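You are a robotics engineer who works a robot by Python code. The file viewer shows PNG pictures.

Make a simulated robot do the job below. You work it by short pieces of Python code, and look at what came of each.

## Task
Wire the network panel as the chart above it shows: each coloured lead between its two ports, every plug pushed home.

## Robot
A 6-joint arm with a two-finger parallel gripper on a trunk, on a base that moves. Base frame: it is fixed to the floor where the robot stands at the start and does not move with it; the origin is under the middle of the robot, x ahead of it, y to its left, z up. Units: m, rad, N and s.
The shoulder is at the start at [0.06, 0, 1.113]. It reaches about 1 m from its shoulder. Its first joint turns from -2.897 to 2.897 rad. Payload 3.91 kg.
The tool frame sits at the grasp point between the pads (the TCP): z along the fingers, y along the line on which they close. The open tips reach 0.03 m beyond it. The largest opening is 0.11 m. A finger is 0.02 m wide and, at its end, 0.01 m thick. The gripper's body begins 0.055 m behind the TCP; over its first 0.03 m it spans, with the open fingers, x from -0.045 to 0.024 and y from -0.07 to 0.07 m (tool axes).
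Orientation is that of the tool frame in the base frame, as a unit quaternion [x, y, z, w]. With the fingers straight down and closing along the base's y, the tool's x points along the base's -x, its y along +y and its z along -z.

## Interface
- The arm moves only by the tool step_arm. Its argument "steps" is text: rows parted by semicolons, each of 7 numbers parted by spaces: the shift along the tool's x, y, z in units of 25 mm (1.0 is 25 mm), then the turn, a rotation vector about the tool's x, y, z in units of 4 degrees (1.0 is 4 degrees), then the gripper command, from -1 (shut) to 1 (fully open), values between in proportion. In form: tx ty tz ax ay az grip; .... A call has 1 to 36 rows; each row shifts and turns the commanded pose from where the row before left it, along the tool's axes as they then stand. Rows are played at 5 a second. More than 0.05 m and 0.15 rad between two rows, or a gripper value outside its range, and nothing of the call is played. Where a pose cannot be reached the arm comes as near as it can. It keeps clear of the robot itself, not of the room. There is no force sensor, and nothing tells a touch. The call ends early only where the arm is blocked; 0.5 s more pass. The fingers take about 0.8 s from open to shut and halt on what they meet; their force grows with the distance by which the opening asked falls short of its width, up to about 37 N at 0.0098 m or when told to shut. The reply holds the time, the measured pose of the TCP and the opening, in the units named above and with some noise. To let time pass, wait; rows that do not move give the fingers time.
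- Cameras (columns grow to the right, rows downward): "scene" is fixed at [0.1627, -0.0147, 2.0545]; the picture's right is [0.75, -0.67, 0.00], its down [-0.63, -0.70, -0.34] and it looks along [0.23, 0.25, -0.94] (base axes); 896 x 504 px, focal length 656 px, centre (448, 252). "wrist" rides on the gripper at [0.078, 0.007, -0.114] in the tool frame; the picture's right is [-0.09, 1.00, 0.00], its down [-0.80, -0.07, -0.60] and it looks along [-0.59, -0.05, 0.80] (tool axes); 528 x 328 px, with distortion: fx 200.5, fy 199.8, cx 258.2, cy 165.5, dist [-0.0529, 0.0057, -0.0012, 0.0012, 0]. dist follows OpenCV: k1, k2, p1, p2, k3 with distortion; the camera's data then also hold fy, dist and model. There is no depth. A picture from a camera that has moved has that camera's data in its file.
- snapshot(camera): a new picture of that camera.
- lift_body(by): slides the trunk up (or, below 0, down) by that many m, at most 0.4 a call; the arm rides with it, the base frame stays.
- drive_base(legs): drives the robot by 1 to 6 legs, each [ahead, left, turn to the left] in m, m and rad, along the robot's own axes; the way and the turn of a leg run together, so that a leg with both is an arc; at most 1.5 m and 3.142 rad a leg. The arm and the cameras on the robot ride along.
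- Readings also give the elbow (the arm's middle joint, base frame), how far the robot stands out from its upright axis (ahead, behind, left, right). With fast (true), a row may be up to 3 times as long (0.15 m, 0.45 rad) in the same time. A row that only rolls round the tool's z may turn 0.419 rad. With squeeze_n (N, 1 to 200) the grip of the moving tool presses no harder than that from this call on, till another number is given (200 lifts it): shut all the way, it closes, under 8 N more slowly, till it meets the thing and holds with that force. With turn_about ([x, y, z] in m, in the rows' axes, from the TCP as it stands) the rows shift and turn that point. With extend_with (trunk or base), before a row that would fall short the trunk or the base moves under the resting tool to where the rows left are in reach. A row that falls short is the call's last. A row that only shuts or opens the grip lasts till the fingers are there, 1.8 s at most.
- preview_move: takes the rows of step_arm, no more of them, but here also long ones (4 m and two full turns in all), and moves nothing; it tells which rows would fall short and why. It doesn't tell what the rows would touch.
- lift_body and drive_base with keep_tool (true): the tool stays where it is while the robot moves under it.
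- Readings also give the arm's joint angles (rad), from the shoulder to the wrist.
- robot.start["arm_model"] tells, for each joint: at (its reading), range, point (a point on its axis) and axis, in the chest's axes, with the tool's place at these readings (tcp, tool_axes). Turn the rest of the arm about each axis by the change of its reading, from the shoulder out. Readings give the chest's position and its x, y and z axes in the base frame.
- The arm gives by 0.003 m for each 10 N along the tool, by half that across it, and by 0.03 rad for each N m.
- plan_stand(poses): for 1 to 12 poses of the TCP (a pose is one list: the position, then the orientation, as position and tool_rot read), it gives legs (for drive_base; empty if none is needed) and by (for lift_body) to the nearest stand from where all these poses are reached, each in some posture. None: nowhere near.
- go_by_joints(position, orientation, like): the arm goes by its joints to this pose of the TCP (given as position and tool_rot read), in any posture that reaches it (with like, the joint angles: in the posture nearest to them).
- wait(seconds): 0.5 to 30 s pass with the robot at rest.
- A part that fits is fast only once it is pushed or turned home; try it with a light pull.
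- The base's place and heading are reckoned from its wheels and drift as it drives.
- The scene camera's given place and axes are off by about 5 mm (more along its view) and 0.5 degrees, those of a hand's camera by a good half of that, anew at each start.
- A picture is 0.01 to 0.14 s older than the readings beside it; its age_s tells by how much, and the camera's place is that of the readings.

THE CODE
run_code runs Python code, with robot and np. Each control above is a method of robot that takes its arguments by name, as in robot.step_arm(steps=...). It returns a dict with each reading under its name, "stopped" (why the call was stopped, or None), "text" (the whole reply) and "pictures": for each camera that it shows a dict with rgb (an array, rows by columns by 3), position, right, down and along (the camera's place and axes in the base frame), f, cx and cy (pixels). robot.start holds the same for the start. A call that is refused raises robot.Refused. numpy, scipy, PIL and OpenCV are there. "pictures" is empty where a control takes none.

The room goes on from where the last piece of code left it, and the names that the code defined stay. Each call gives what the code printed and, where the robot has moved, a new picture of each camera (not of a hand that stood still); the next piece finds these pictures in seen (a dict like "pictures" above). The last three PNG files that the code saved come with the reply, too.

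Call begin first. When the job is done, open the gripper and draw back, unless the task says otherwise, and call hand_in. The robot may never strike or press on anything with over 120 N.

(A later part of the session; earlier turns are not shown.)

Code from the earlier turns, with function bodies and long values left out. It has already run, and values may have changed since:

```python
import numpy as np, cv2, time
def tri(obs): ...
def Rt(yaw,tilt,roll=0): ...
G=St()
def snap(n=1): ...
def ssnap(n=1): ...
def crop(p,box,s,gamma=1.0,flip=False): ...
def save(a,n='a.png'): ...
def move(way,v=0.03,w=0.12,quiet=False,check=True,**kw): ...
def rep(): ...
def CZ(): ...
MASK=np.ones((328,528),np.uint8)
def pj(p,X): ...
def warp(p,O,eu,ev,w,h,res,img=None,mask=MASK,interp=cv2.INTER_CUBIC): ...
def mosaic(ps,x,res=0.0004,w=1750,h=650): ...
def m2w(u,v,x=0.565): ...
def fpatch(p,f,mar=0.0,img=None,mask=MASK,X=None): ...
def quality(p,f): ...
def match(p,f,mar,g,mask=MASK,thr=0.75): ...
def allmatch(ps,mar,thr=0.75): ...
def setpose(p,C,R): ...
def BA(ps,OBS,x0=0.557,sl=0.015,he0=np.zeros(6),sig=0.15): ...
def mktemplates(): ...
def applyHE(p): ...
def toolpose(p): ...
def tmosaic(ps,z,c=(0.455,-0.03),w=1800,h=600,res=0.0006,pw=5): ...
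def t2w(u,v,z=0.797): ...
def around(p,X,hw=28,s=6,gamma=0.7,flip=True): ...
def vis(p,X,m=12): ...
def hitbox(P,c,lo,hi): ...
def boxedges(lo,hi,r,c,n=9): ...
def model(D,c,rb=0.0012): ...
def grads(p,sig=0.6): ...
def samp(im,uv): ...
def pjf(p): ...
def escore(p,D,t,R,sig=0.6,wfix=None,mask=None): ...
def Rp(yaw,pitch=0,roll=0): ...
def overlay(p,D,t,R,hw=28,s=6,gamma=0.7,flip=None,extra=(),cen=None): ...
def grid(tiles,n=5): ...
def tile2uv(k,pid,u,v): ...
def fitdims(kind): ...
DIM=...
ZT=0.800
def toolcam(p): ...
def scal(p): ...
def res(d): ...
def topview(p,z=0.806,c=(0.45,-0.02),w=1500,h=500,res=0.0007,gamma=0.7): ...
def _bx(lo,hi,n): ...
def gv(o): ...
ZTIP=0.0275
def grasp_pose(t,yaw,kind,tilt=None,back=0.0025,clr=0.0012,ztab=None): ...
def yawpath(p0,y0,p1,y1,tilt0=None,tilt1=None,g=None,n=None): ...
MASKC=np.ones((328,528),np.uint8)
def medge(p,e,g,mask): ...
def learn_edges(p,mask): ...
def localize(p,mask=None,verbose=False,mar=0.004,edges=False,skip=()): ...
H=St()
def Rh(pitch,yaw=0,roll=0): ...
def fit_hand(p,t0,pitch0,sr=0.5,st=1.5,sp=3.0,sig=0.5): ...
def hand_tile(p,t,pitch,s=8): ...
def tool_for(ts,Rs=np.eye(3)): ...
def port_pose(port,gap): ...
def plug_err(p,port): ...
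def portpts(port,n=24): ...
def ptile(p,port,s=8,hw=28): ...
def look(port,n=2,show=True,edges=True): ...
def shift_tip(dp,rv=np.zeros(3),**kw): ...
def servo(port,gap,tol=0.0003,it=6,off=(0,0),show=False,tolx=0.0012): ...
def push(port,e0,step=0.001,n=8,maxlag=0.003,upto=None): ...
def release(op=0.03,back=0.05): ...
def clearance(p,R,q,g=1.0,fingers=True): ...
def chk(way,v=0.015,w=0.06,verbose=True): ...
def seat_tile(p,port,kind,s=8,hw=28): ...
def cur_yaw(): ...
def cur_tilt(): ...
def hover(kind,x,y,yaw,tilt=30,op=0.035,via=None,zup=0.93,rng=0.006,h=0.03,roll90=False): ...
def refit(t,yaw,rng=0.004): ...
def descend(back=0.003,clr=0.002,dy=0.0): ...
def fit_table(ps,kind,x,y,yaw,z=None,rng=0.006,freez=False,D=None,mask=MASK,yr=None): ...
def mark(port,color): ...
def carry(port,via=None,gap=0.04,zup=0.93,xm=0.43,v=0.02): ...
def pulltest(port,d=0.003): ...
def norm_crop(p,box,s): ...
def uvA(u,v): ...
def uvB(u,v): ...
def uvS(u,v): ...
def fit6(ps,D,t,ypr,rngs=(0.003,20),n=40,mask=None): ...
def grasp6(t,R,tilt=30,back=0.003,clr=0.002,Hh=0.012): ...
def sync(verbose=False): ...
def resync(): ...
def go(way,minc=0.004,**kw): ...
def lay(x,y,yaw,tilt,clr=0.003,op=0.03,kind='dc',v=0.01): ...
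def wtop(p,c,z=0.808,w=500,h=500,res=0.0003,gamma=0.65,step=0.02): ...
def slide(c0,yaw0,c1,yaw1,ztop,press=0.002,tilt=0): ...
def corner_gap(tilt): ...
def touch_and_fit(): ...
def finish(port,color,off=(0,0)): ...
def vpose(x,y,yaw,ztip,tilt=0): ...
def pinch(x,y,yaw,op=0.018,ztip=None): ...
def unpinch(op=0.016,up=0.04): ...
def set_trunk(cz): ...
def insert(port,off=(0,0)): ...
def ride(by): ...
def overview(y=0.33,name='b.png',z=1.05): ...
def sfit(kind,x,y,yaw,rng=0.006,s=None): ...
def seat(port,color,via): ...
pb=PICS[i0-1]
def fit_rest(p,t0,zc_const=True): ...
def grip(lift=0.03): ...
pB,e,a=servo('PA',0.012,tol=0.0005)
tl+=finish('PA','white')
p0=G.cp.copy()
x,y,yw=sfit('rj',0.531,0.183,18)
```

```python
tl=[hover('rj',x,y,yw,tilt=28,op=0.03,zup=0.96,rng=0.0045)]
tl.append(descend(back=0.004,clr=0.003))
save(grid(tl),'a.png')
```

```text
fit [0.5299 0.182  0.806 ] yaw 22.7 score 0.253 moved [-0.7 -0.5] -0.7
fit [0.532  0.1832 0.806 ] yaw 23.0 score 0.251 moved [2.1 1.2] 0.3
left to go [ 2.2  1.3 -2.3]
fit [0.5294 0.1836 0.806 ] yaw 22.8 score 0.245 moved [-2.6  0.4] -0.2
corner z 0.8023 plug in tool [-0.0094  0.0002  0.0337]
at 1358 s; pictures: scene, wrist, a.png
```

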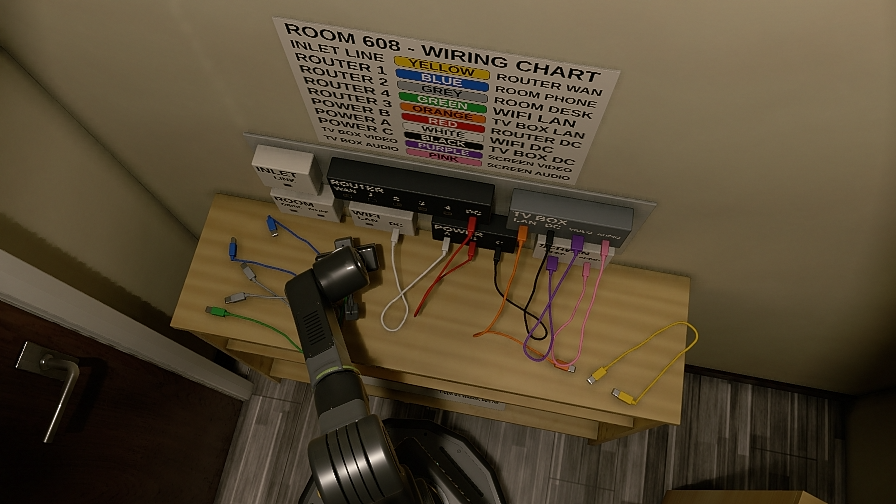

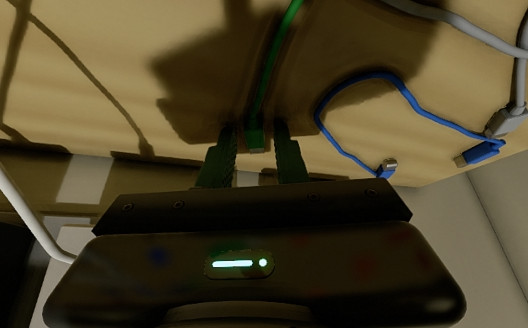

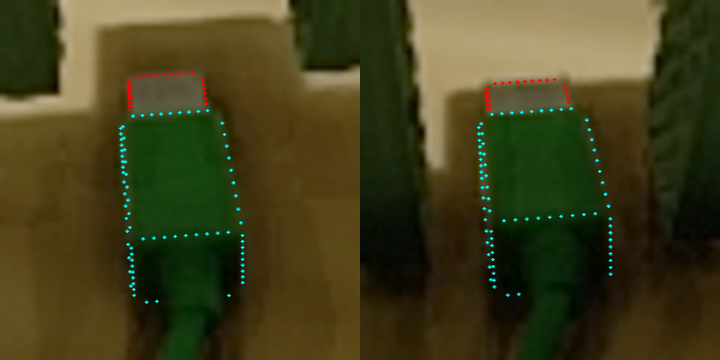

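```python
tl=grip(lift=0.025)
print(H.t,H.pitch,G.cp)
save(grid(tl),'a.png')
```

```text
resting: corner z 0.8008 plug in tool [-0.0094  0.0006  0.0335] yaw off -0.1 score 0.246
free pitch -0.1 score 0.246 [-0.0094  0.0006  0.0335]
shut 0.0139 [-0.0097  0.0003  0.0334] pitch 0.6 score 0.209
lifted 0.0139 [-0.0097 -0.0004  0.0334] pitch -0.0 score 0.214
[-0.0096 -0.0001  0.0334] 0.0 [0.5081 0.173  0.8552]
at 1362 s; pictures: scene, wrist, a.png
```

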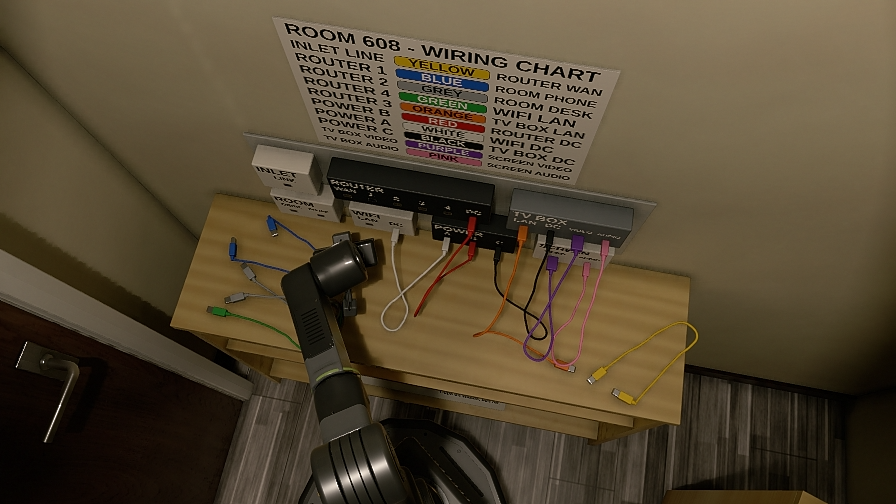

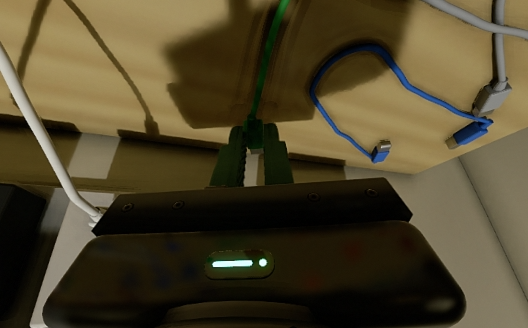

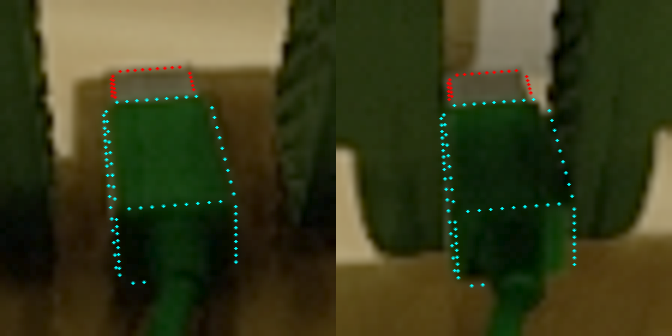

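```python
via=[(np.array([0.495,0.173,0.89]),Rt(15,28)),(np.array([0.483,0.16,0.92]),Rt(5,28))]
tl=seat('WLAN','green',via)
save(grid(tl),'a.png')
```

```text
loc 4 0 rms 0.47 [ 0.77 -1.66  0.43] [-0.06 -0.12 -0.01]
['DESK', 'PHONE', 'lPB', 'lPC'] 20
in hand 0.0139 [-0.0097 -0.0002  0.0334] pitch -0.0 score 0.229 change [ 0.01 -0.1  -0.11 -0.02]
servo 3 tip err [-10.86   0.13   0.13] ang [ 0.2 -0.1  0.1] sd [0.06 0.08 0.04] n 7 18 rms 0.9
servo 2 tip err [-2.18 -0.2   0.15] ang [ 0.2 -0.1  0.1] sd [0.05 0.07 0.03] n 8 16 rms 0.7
depth/lag -0.5/-0.5(-0.2,0.3) 0.6/-0.4(-0.2,0.3) 1.4/0.0(-0.2,0.3) 1.8/0.8(-0.2,0.3) 3.8/0.1(0.0,0.3) 4.4/1.0(-0.2,0.3) 5.2/1.8(-0.2,0.3) 5.9/2.7(-0.2,0.3) 6.7/3.5(-0.2,0.3) 9.5/2.3(-0.3,0.3) 10.7/2.7(-0.3,0.3) 10.8/4.3(-0.3,0.3) 10.8/5.8(-0.3,0.3) 10.9/7.4(-0.3,0.3)
in hand [-0.01   -0.0004  0.034 ] pitch -0.9 change [ 0.63 -0.26 -0.22 -0.43] ang [0.1 1.  0.1] n 9 11
home
pull test: 10.8 -> 10.8 -> 10.8
released; plugged: 12
at 1392 s; pictures: scene, wrist, a.png
```

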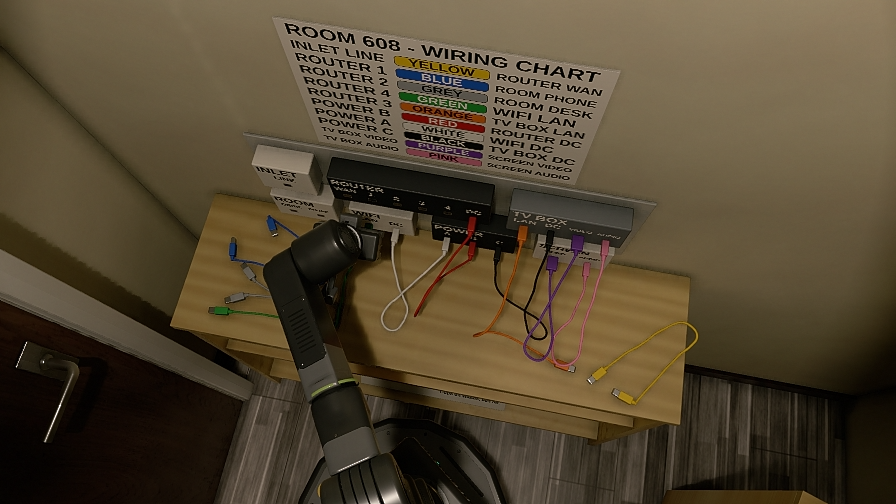

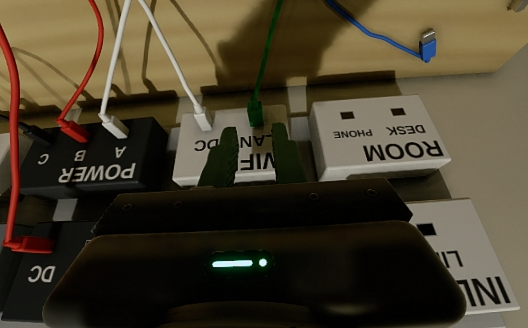

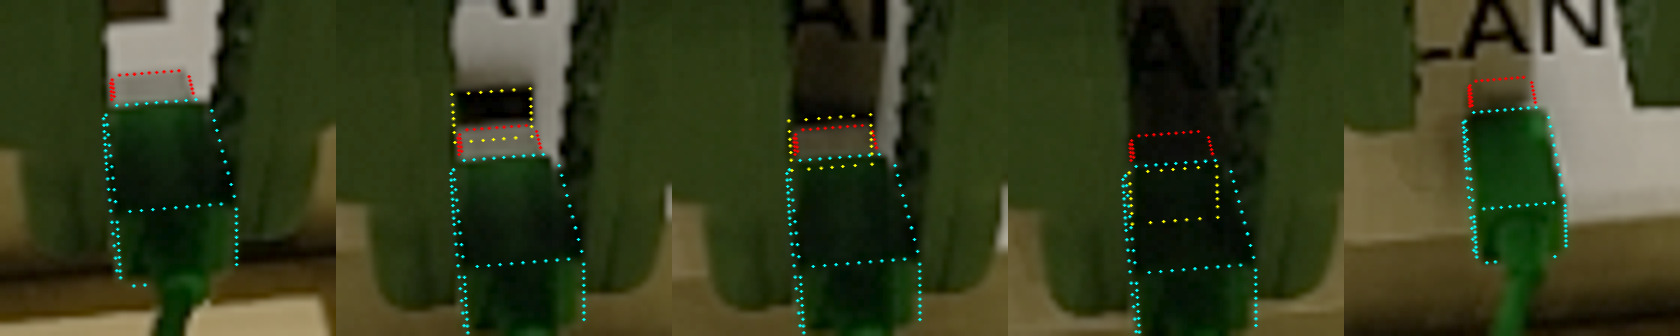

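```python
H.s=scal(ssnap(3))
x,y,yw=sfit('rj',0.355,0.418,90)
H.vy=20
tl=[hover('rj',x,y,yw,tilt=25,op=0.025,zup=0.96,rng=0.0045,via=[(np.array([0.46,0.17,1.0]),Rt(0,22)),(np.array([0.42,0.26,1.0]),Rt(20,18))],h=0.045)]
tl.append(wtop(H.wp,(0.38,0.39),z=0.808,w=500,h=500,res=0.0003))
save(grid(tl),'a.png')
```

```text
scene fit [0.3556 0.4141 0.806 ] 97.5 0.348
fit [0.3541 0.4148 0.806 ] yaw 96.6 score 0.302 moved [-1.5  0.7] -0.9
at 1397 s; pictures: scene, wrist, a.png
```

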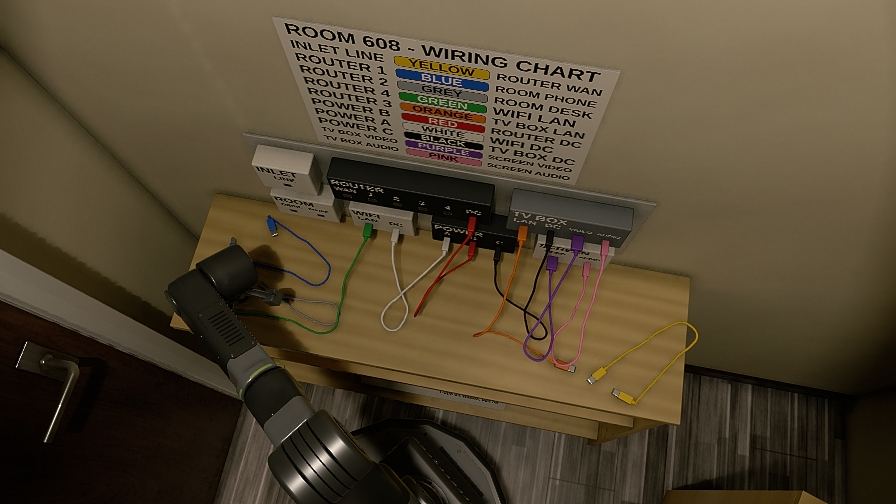

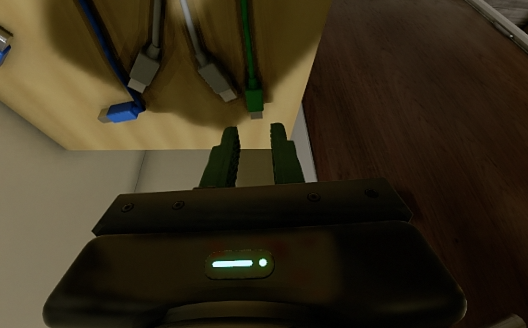

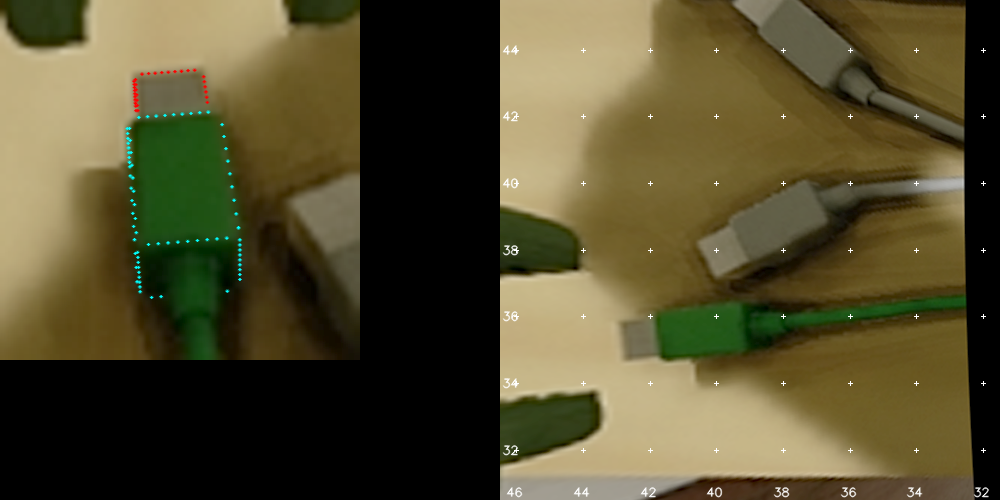

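```python
c=H.wt.copy(); yw=H.wy
tl=pinch(c[0]-0.0005,c[1]-0.001,yw,op=0.021,ztip=ZT+0.004)
n=np.array([c[0]-0.012,c[1]+0.012])
move([vpose(n[0],n[1],yw-4,ZT+0.009)],v=0.005)
move([vpose(n[0],n[1],yw-4,ZT+0.0042)],v=0.003)
unpinch(op=0.022,up=0.04)
p=localize(snap(2),mask=MASK*MASKC)
t,yw,sc=fit_table([p],'rj',n[0],n[1],yw-4,rng=0.005);print(t,yw,sc)
tl+=[overlay(p,DIM['rj'],t,Rp(yw),40,5),wtop(p,(0.38,0.40),z=0.808,w=400,h=400,res=0.0003)]
save(grid(tl),'a.png')
```

```text
at [0.3525 0.4127 0.8346] err [-1.08 -1.12  0.6 ] [-0.1  -0.06  0.26] open 0.0208
at [0.3529 0.4127 0.8342] err [-0.66 -1.06  0.2 ] [-0.2  -0.11  0.26] open 0.0138
at [0.3541 0.4138 0.8398] err [ 0.54  0.05 -0.2 ] [-0.2  -0.11  0.26] open 0.0138
at [0.3418 0.427  0.8397] err [-0.25  0.18  0.4 ] [-0.2  -0.11 -0.05] open 0.0137
at [0.3413 0.4268 0.8359] err [-0.73  0.04  1.4 ] [-0.2  -0.11 -0.05] open 0.0137
[0.3429 0.4243 0.806 ] 101.99965765203204 0.33774993591845004
at 1409 s; pictures: scene, wrist, a.png
```

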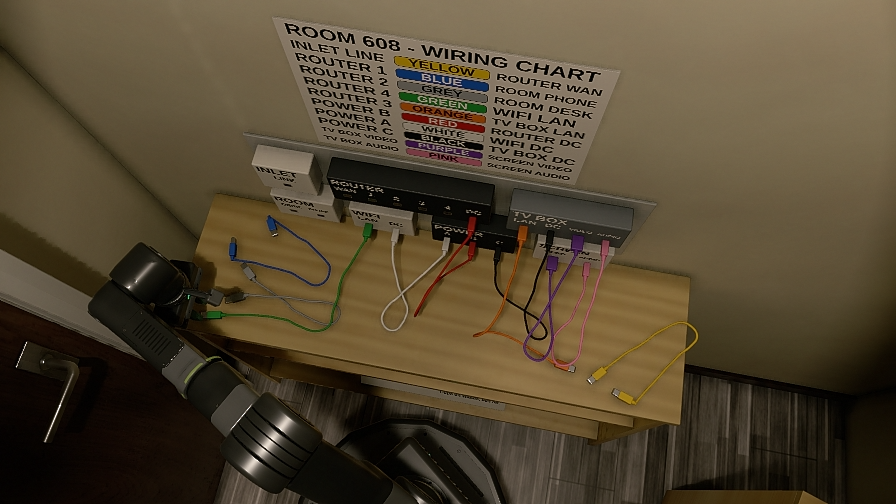

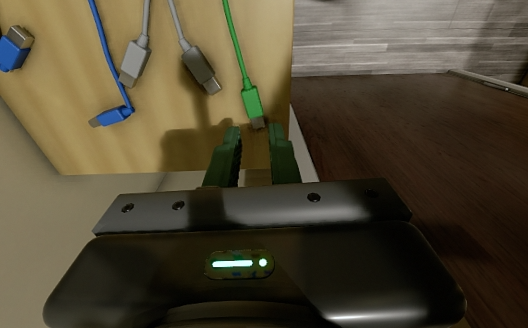

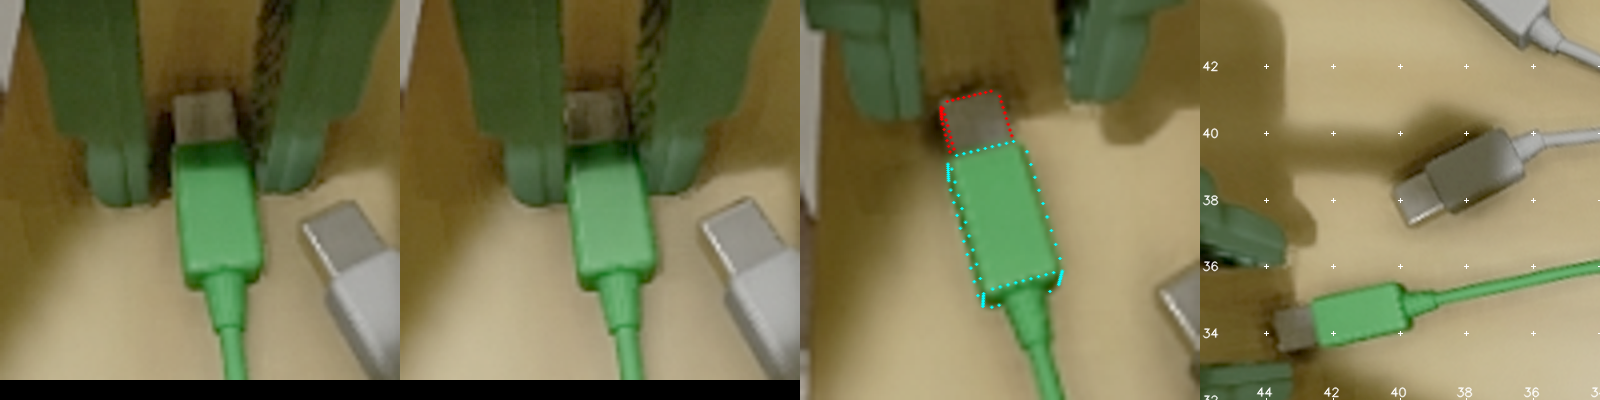

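```python
s=scal(ssnap(4))
tl=[hover('rj',t[0],t[1],yw,tilt=25,op=0.022,zup=0.88,rng=0.003)]
tl.append(descend(back=0.004,clr=0.003,dy=0.0008))
tl.append(crop(s,(295,285,365,345),6,0.8))
save(grid(tl),'a.png')
```

```text
fit [0.3426 0.4243 0.806 ] yaw 101.6 score 0.306 moved [-0.4 -0. ] -0.4
fit [0.3421 0.4241 0.806 ] yaw 101.6 score 0.281 moved [-0.5 -0.2] 0.1
left to go [ 0.3  0.2 -1.5]
fit [0.3423 0.426  0.806 ] yaw 101.1 score 0.285 moved [0.2 1.9] -0.6
corner z 0.8039 plug in tool [-0.012  -0.0007  0.0355]
at 1414 s; pictures: scene, wrist, a.png
```

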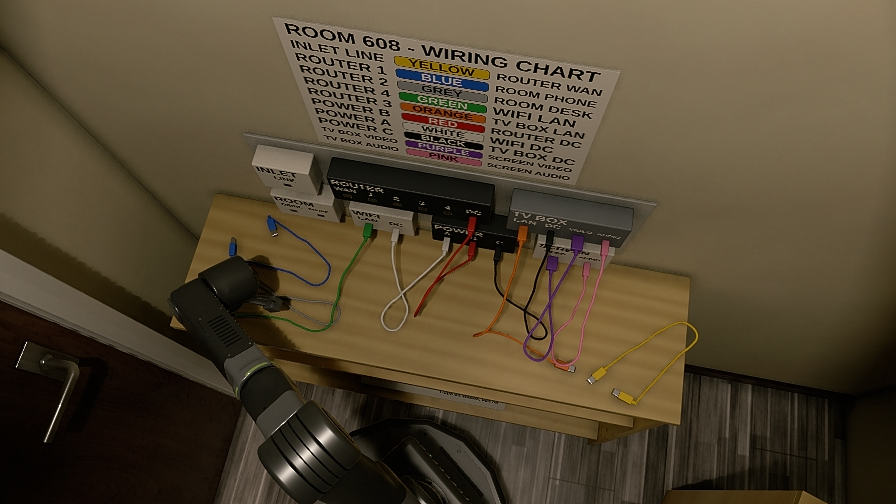

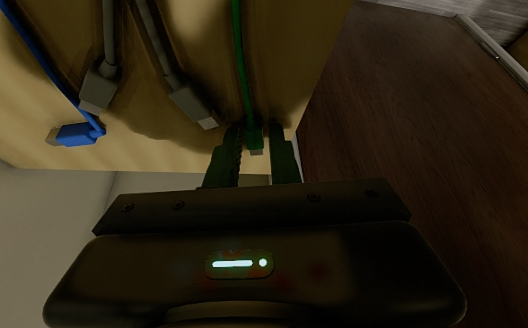

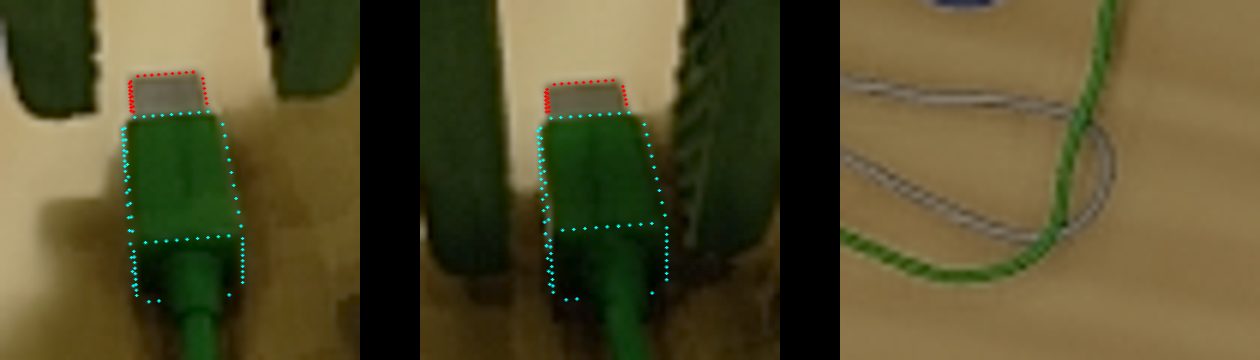

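```python
tl=grip(lift=0.03)
print(H.t,H.pitch,G.cp)
p0=G.cp.copy();y0=cur_yaw()
p1=np.array([0.36,0.36,0.93]);p2=np.array([0.42,0.2,1.04])
via=[(p1,Rt(y0-10,22))]+yawpath(p1,y0-10,p2,10,22,22,n=14)+[(np.array([0.45,0.08,1.06]),Rt(0,25)),(np.array([0.465,0.0,1.05]),Rt(0,25))]
chk(via+[port_pose('R4',0.04),port_pose('R4',-0.011)])
save(grid(tl),'a.png')
```

```text
resting: corner z 0.8015 plug in tool [-0.0128 -0.0012  0.0341] yaw off -0.2 score 0.287
free pitch -0.4 score 0.287 [-0.0129 -0.0012  0.0342]
shut 0.014 [-0.0133  0.0002  0.0339] pitch -0.2 score 0.231
lifted 0.014 [-0.0134 -0.0003  0.0339] pitch -0.2 score 0.227
[-0.0132 -0.0001  0.034 ] 0.0 [0.3458 0.3996 0.8603]
clear 0.006 boxes 9 sv 0.133 qmin [-1.6   0.03  0.    1.2  -0.23  1.11 -0.88] qmax [-0.86  0.4   0.    1.35  0.33  1.43  0.64]
at 1419 s; pictures: scene, wrist, a.png
```

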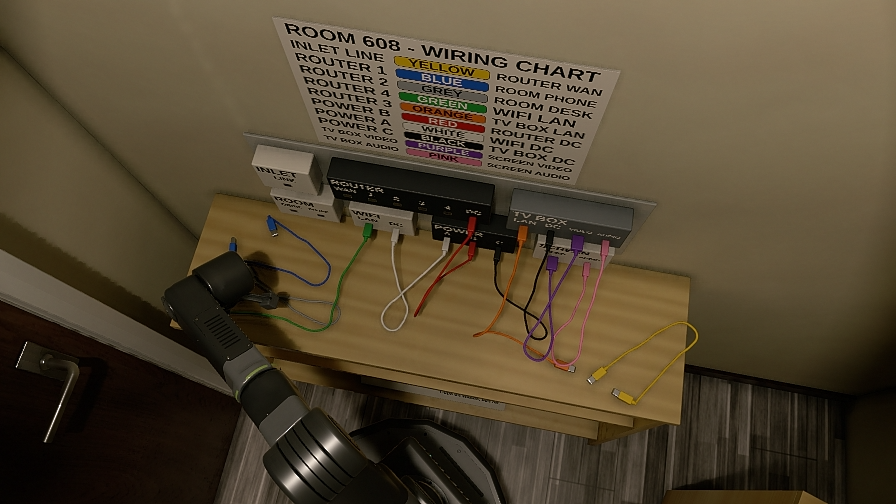

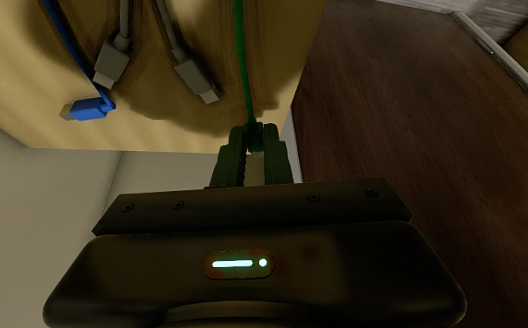

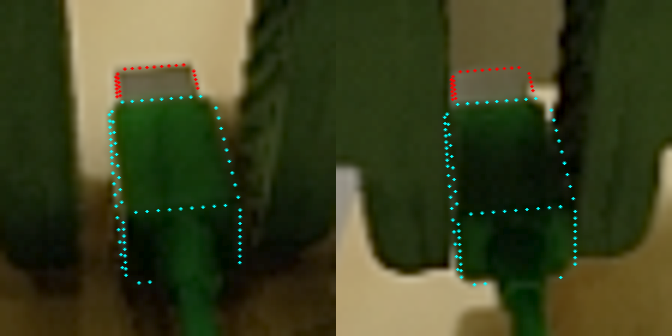

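```python
tl=[carry('R4',via=via,v=0.015)]
save(grid(tl),'a.png')
```

```text
loc 18 0 rms 0.72 [ 0.73 -0.92  1.22] [ 0.16 -0.09 -0.02]
['WAN', 'lWAN', 'R1', 'R2', 'lTAUD', 'DESK', 'lDESK', 'PHONE', 'lPHONE', 'lWLAN', 'lWDC', 'lPA', 'lPB', 'lPC', 't7', 't8', 't9', 't10'] 19
in hand 0.014 [-0.0134 -0.0002  0.0338] pitch 0.4 score 0.183 change [ 0.05 -0.14 -0.15  0.2 ]
at 1428 s; pictures: scene, wrist, a.png
```

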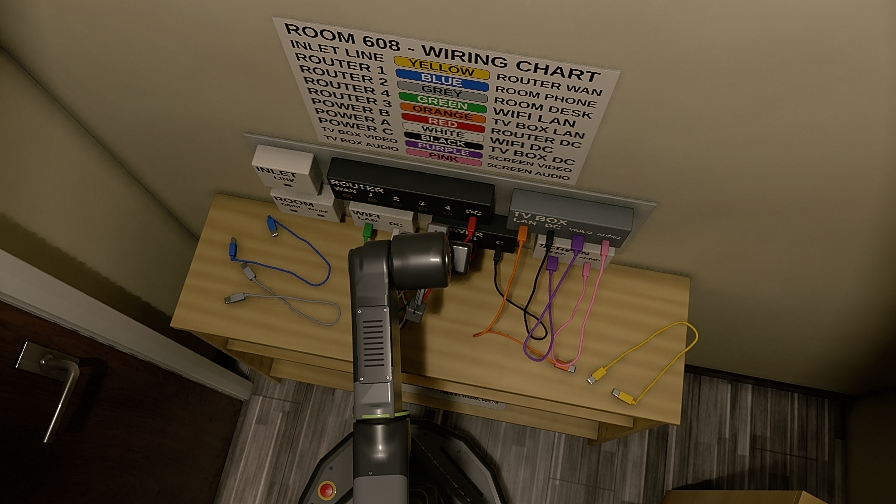

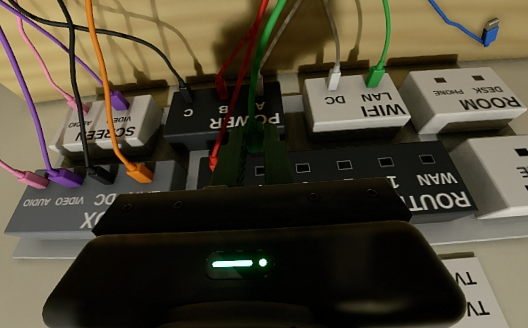

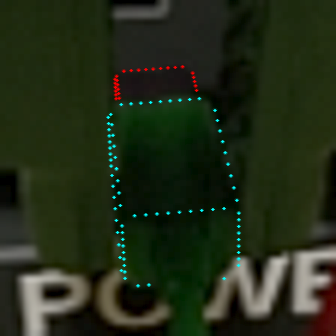

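```python
pB,e,a=servo('R4',0.012,tol=0.0005);tl=[ptile(pB,'R4',6)]
tl+=finish('R4','green')
save(grid(tl),'a.png')
```

```text
servo 5 tip err [-12.44  -0.08  -0.15] ang [-0.1 -0.  -0.1] sd [0.04 0.05 0.04] n 21 14 rms 0.9
servo 3 tip err [-1.92 -0.27 -0.27] ang [-0.1 -0.1 -0.1] sd [0.03 0.05 0.03] n 20 13 rms 0.9
depth/lag -0.0/-0.7(-0.5,-0.1) 0.4/0.1(-0.6,-0.1) 1.3/0.4(-0.4,-0.1) 1.8/1.0(-0.3,-0.1) 2.1/2.0(-0.3,-0.1) 4.2/1.1(-0.4,-0.1) 5.0/1.9(-0.3,-0.1) 6.0/2.4(-0.3,-0.1) 6.6/3.5(-0.3,-0.1) 7.2/4.5(-0.3,-0.1) 8.8/4.4(-0.3,-0.1) 11.1/3.8(-0.3,-0.1) 11.3/5.2(-0.3,-0.1) 11.3/6.8(-0.3,-0.2)
in hand [-0.0133 -0.0007  0.0334] pitch 0.9 change [-0.27 -0.59 -0.19  0.44] ang [0.1 1.  0.1] n 23 14
home
pull test: 11.3 -> 11.3 -> 11.3
released; plugged: 13
at 1459 s; pictures: scene, wrist, a.png
```

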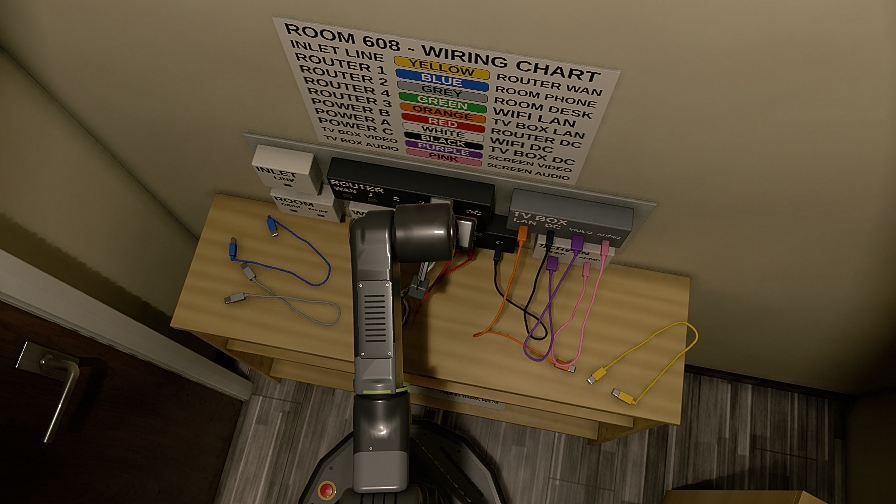

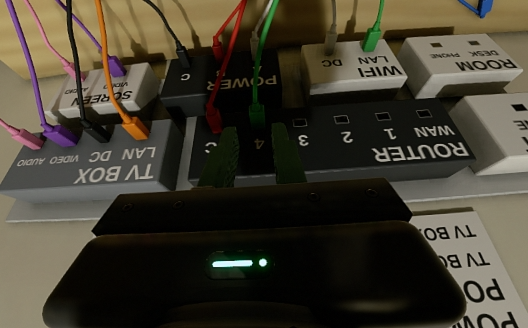

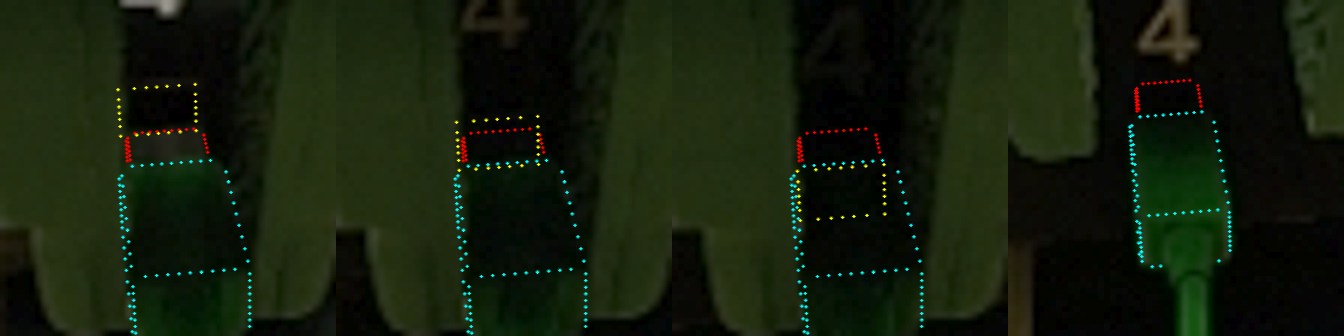

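```python
overview(y=0.30,z=1.11)
s0=H.s
go([(np.array([0.44,0.0,1.12]),Rt(0,15)),(np.array([0.44,-0.17,1.10]),Rt(0,0))],quiet=True)
pa=localize(snap(2),mask=MASK*MASKC)
go([(np.array([0.43,-0.10,1.06]),Rt(0,-8))],quiet=True)
pb=localize(snap(2),mask=MASK*MASKC)
save(grid([crop(pa,(0,0,528,328),1.8,0.7,True),crop(pb,(0,0,528,328),1.8,0.7,True)]),'a.png')
```

```text
clear 0.081 plug TLAN 9 sv 0.141 qmin [-0.64  0.24  0.    0.91 -0.01  2.   -0.14] qmax [-0.5   0.25  0.    1.03 -0.    2.02  0.  ] JOINT LIMIT
Traceback (most recent call last):
  File "code152", line 5, in <module>
    go([(np.array([0.43,-0.10,1.06]),Rt(0,-8))],quiet=True)
    ~~^^^^^^^^^^^^^^^^^^^^^^^^^^^^^^^^^^^^^^^^^^^^^^^^^^^^^
  File "code51", line 14, in go
    if c<minc: chk(way); raise Halt('clearance')
                         ^^^^^^^^^^^^^^^^^^^^^^^
Halt: clearance
at 1466 s; pictures: scene, wrist, b.png
```

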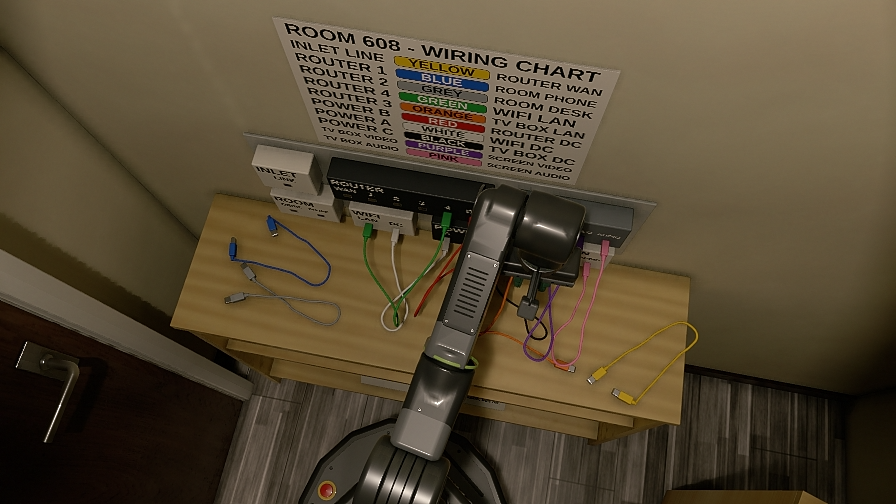

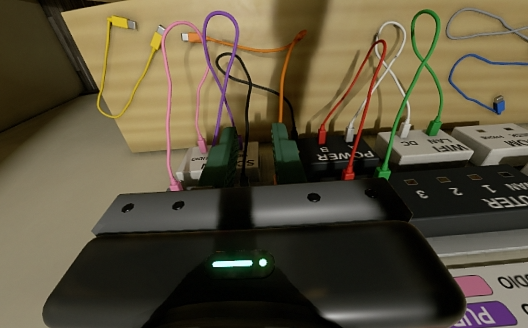

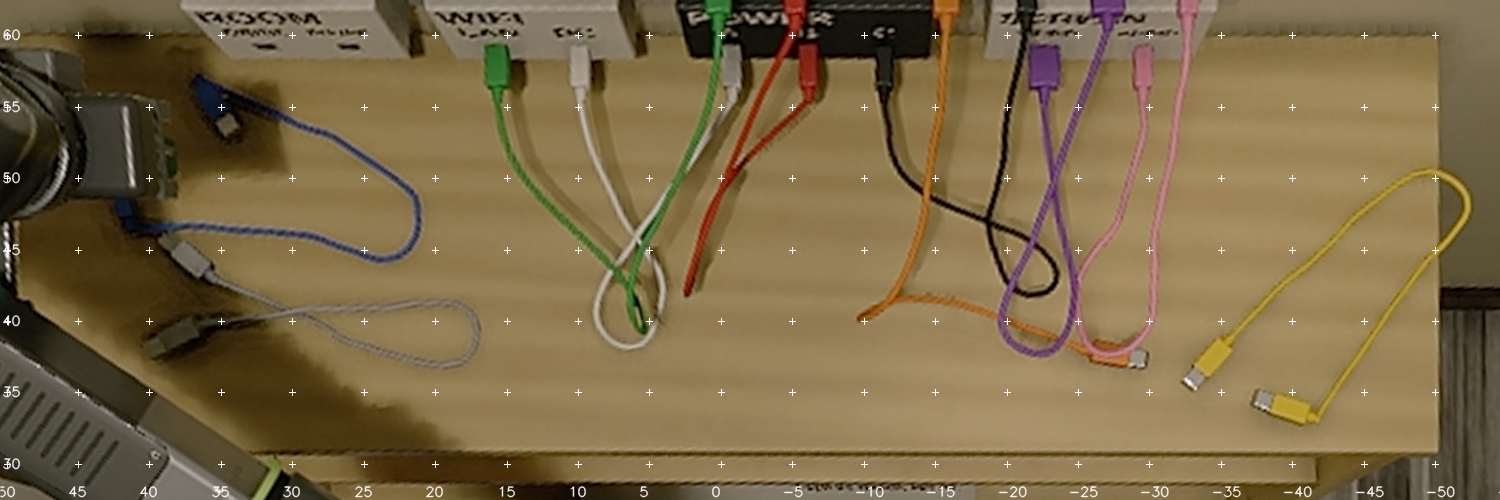

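```python
save(grid([crop(pa,(150,0,330,130),5,0.8),crop(s0,(460,270,600,385),6,0.8)]),'a.png')
```

```text
at 1466 s; pictures: a.png
```

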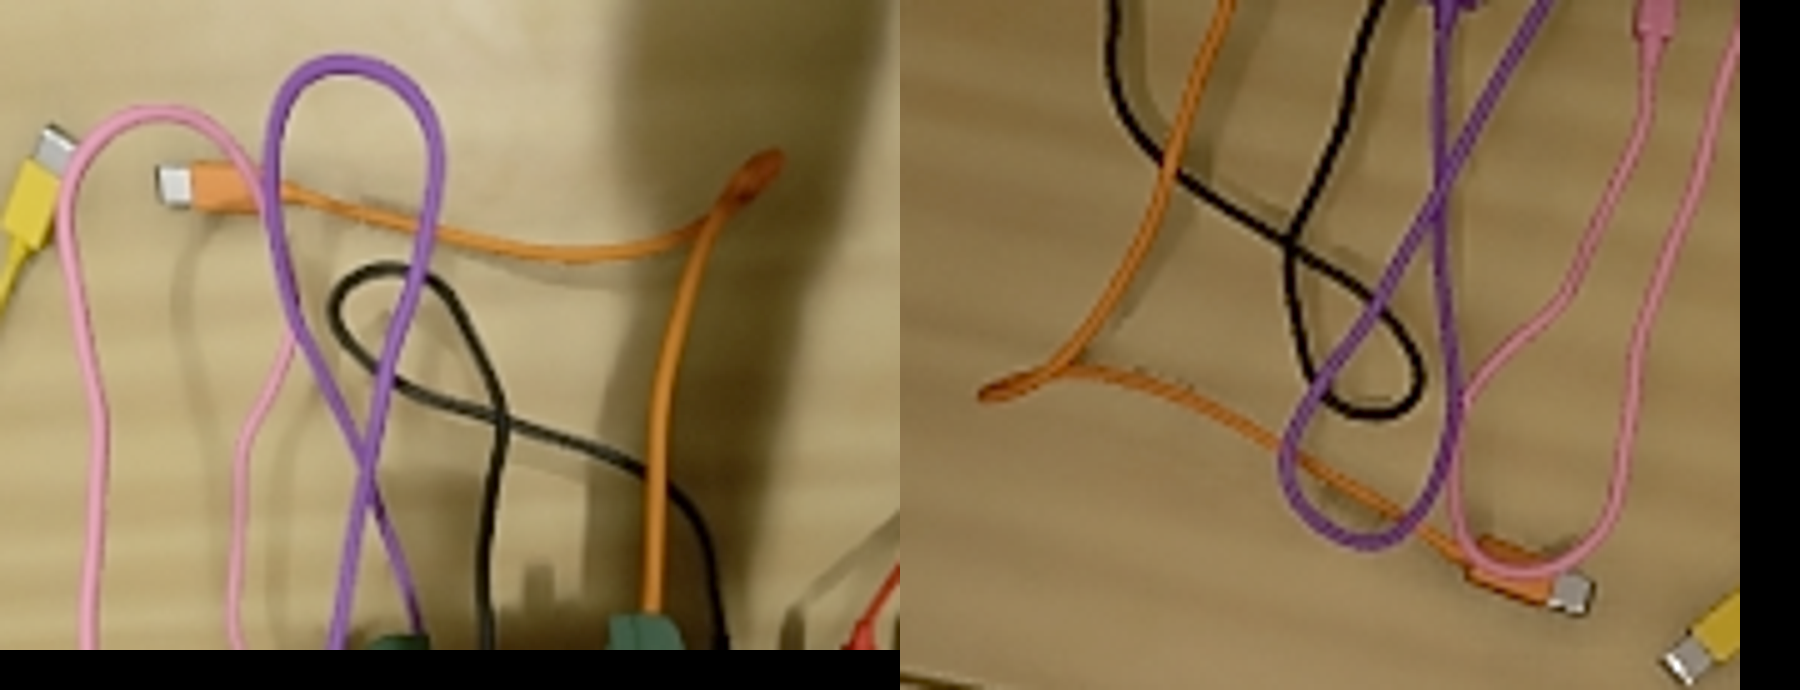

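```python
def polytri(p1,L1,p2,L2):
    L2=np.array(L2,float);D=np.concatenate([np.linspace(L2[i],L2[i+1],20,endpoint=False) for i in range(len(L2)-1)])
    out=[]
    for u in L1:
        best=min((tri([(p1,u),(p2,v)]) for v in D),key=lambda r:r[1][0]+ (1 if not 0.79<r[0][2]<1.05 else 0))
        out.append(best[0]);print(np.round(best[0],4),'%.4f'%best[1][0])
    return np.array(out)
W_=lambda L:[(150+x/5-0.5,y/5-0.5) for x,y in L]
S_=lambda L:[(460+(x-900)/6-0.5,270+y/6-0.5) for x,y in L]
print('orange lower');polytri(s0,S_([(1440,542),(1340,480),(1250,430),(1180,395),(1110,374)]),pa,W_([(290,193),(360,213),(440,235),(520,250),(580,254),(640,247),(700,230),(740,200)]))
print('V');print(tri([(s0,S_([(982,395)])[0]),(pa,W_([(775,155)])[0])]))
print('orange upper');polytri(s0,S_([(1080,345),(1130,270),(1170,170),(1220,20)]),pa,W_([(730,195),(700,240),(675,320),(658,420),(652,600)]))
print('purple tip');print(tri([(s0,S_([(1365,543)])[0]),(pa,W_([(345,65)])[0])]))
print('purple left');print(tri([(s0,S_([(1285,460)])[0]),(pa,W_([(437,160)])[0])]))
print('pink tip');print(tri([(s0,S_([(1520,572)])[0]),(pa,W_([(160,111)])[0])]))
print('black tip');print(tri([(s0,S_([(1370,413)])[0]),(pa,W_([(385,268)])[0])]))
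```

```text
orange lower
[ 0.3827 -0.2487  0.8029] 0.0001
[ 0.3942 -0.2134  0.8138] 0.0000
[ 0.403  -0.182   0.8218] 0.0002
[ 0.406  -0.1579  0.8388] 0.0001
[ 0.4047 -0.1345  0.8555] 0.0001
V
(array([ 0.3822, -0.0975,  0.8897]), [0.0010118623993789061, 0.001011862399379023])
orange upper
[ 0.3901 -0.1225  0.9459] 0.0000
[ 0.4149 -0.133   0.9461] 0.0001
[ 0.4419 -0.1392  0.9624] 0.0001
[ 0.4951 -0.143   0.9298] 0.0069
purple tip
(array([ 0.3527, -0.2104,  0.9215]), [0.0037692201597809053, 0.0037692201597809764])
purple left
(array([ 0.3734, -0.1876,  0.9216]), [7.628702913545601e-05, 7.628702913541333e-05])
pink tip
(array([ 0.3563, -0.2604,  0.9039]), [0.0015998110802532565, 0.0015998110802532806])
black tip
(array([ 0.4011, -0.2124,  0.8803]), [0.0014658850228483605, 0.0014658850228482694])
at 1466 s; pictures: none, as the robot has not moved
```

```python
t,yw,sc=fit_table([pa,s0],'rj',0.374,-0.286,-97,rng=0.005);print(t,yw,sc)
OT,OY=t.copy(),yw
def revpose(t,yw,tilt=35,inb=0.009,clr=0.003):
    R=Rt(yw+180,tilt);c=np.array([t[0],t[1],ZT+clr])-Rp(yw)[:,0]*inb
    return c-R@np.array([0.01,0,ZTIP]),R
gp,gR=revpose(OT,OY);print(gp)
d=Rp(OY)[:,0]
p0=G.cp.copy()
wayA=[(np.array([0.43,-0.30,1.10]),Rt(0,12),gv(0.024))]+yawpath(np.array([0.43,-0.30,1.10]),0,np.array([0.39,-0.40,1.02]),OY+180,12,25,n=12)+[(gp+d*0.05+[0,0,0.07],gR),(gp+d*0.02+[0,0,0.025],gR)]
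chk(wayA+[(gp,gR)])
e1=revpose([0.30,-0.295],-115,clr=0.02);e2=revpose([0.28,-0.25],-130,clr=0.02);e3=revpose([0.28,-0.15],-130,clr=0.02);e4=revpose([0.34,-0.135],-120,clr=0.012)
chk([(gp,gR),e1,e2,e3,e4])
```

```text
[ 0.3754 -0.2846  0.806 ] -97.94659383602773 0.2940022853520383
[ 0.3756 -0.2832  0.8313]
clear 0.007 table 19 sv 0.124 qmin [-0.43  0.25  0.    0.67  0.    1.66 -2.23] qmax [ 0.19  0.57  0.    1.38  0.49  2.15 -0.21] JOINT LIMIT
clear 0.007 table 19 sv 0.126 qmin [-0.45 -0.05  0.    0.93  0.02  1.32 -2.23] qmax [ 0.29  0.47  0.    1.9   0.63  1.96 -0.24]
at 1466 s; pictures: none, as the robot has not moved
```

```python
set_trunk(0.90)
wayA=[(np.array([0.43,-0.30,1.10]),Rt(0,12),gv(0.024)),(np.array([0.40,-0.40,1.05]),Rt(0,15))]+yawpath(np.array([0.40,-0.40,1.05]),0,np.array([0.38,-0.40,0.93]),OY+180,15,25,n=12)+[(gp+d*0.05+[0,0,0.05],gR),(gp+d*0.015+[0,0,0.025],gR)]
chk(wayA+[(gp,gR)])
chk([(gp,gR),e1,e2,e3,e4])
```

```text
trunk 0.8979 [-0.468  0.225  0.     1.262  0.     1.656 -0.173]
clear 0.007 table 19 sv 0.150 qmin [-0.43  0.22  0.    1.18  0.    1.36 -2.38] qmax [ 0.21  0.66  0.    1.51  0.5   1.63 -0.21] 
clear 0.007 table 19 sv 0.115 qmin [-0.45  0.21  0.    1.3   0.02  1.   -2.38] qmax [ 0.3   0.66  0.    2.08  0.75  1.61 -0.24]
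at 1469 s; pictures: scene, wrist
```

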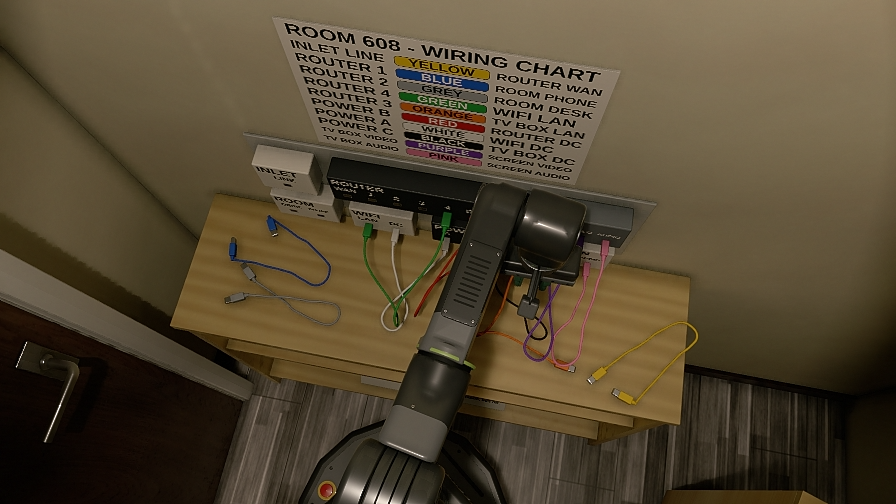

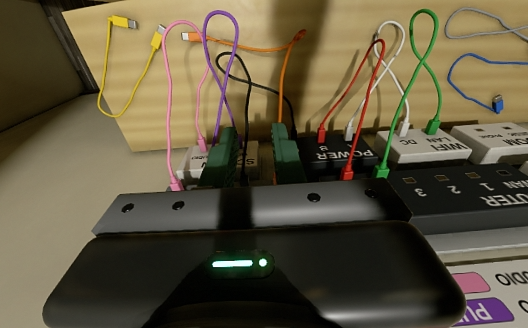

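```python
go(wayA,v=0.025)
p=localize(snap(2),mask=MASK*MASKC)
t,yw,sc=fit_table([p],'rj',OT[0],OT[1],OY,rng=0.003);print(t,yw,sc, toolpose(p)[0]-G.p)
save(grid([overlay(p,DIM['rj'],t,Rp(yw),40,6),crop(p,(130,20,390,200),3,0.7,True)]),'a.png')
```

```text
at [ 0.3741 -0.2972  0.8537] err [ 0.61  0.84 -2.56] [0.   0.03 0.04] open 0.0238
[ 0.3742 -0.2837  0.806 ] -99.94905062643585 0.25121721501016864 [-0.0018 -0.0007  0.002 ]
at 1480 s; pictures: scene, wrist, a.png
```

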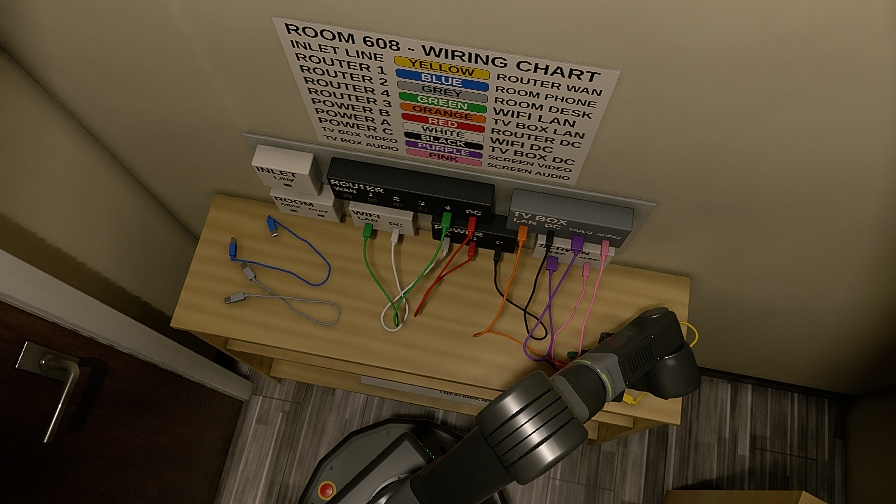

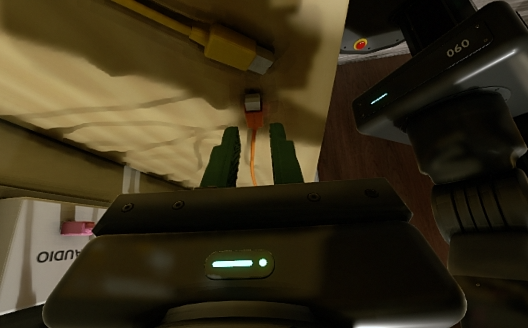

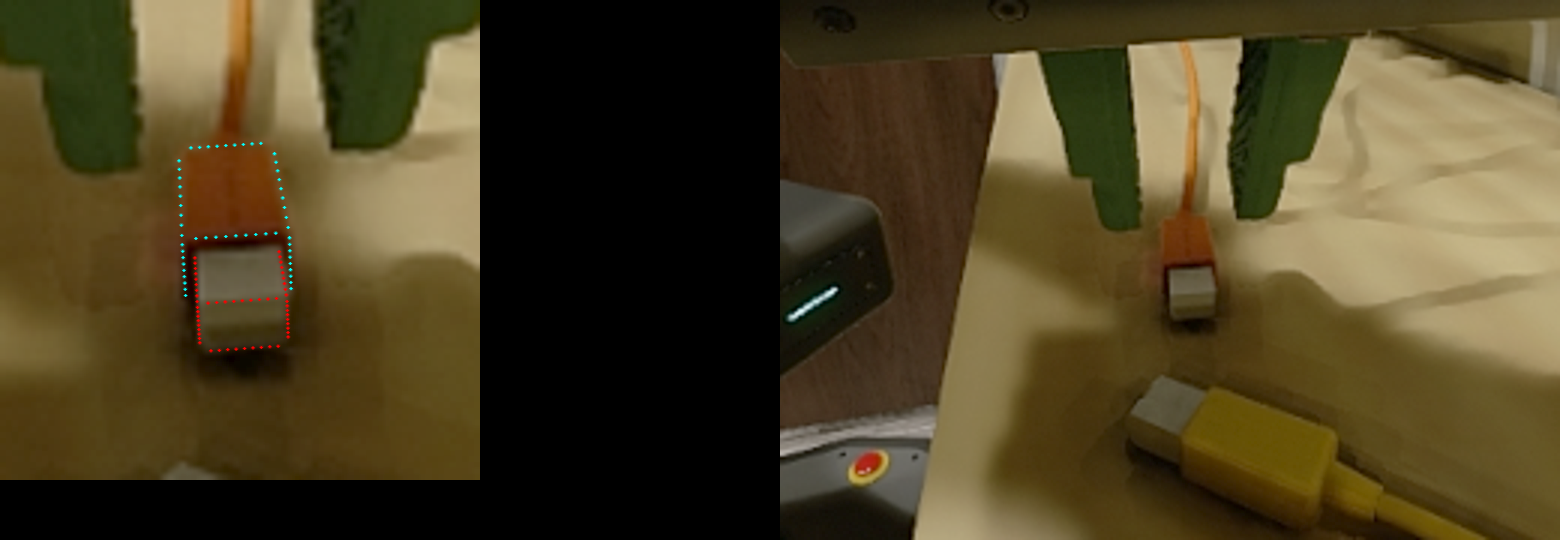

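```python
gp,gR=revpose(t,yw)
gp=gp-(toolpose(p)[0]-G.p)*[1,1,0]
go([(gp+[0,0,0.008],gR)],v=0.008,minc=0.001);move([(gp+[0,0,0.0005],gR)],v=0.003)
move([(G.cp,G.cR,gv(0.02)),(G.cp,G.cR,-1.0)]+[(G.cp,G.cR)]*3,check=False)
w1=applyHE(snap(1));print(G.open)
go([(G.cp+[0,-0.004,0.015],G.cR),e1,e2],v=0.008,w=0.05,minc=0.002)
s=scal(ssnap(2));w2=applyHE(snap(1))
save(grid([crop(w1,(205,80,305,175),5,0.6,True),crop(w2,(205,80,305,175),5,0.6,True),crop(s,(440,220,660,440),3,0.8)]),'a.png')
```

```text
at [ 0.3769 -0.2804  0.8404] err [0.78 1.18 1.14] [ 0.23  0.09 -0.09] open 0.0238
at [ 0.3763 -0.2798  0.8314] err [ 0.11  1.8  -0.36] [ 0.37  0.14 -0.13] open 0.0238
at [ 0.3762 -0.2804  0.8311] err [ 0.06  1.22 -0.66] [ 0.45 -0.06 -0.19] open 0.0139
0.0139
at [ 0.2815 -0.2499  0.8477] err [ 0.59 -0.94 -0.56] [ 0.31 -0.02  0.07] open 0.0139
at 1488 s; pictures: scene, wrist, a.png
```

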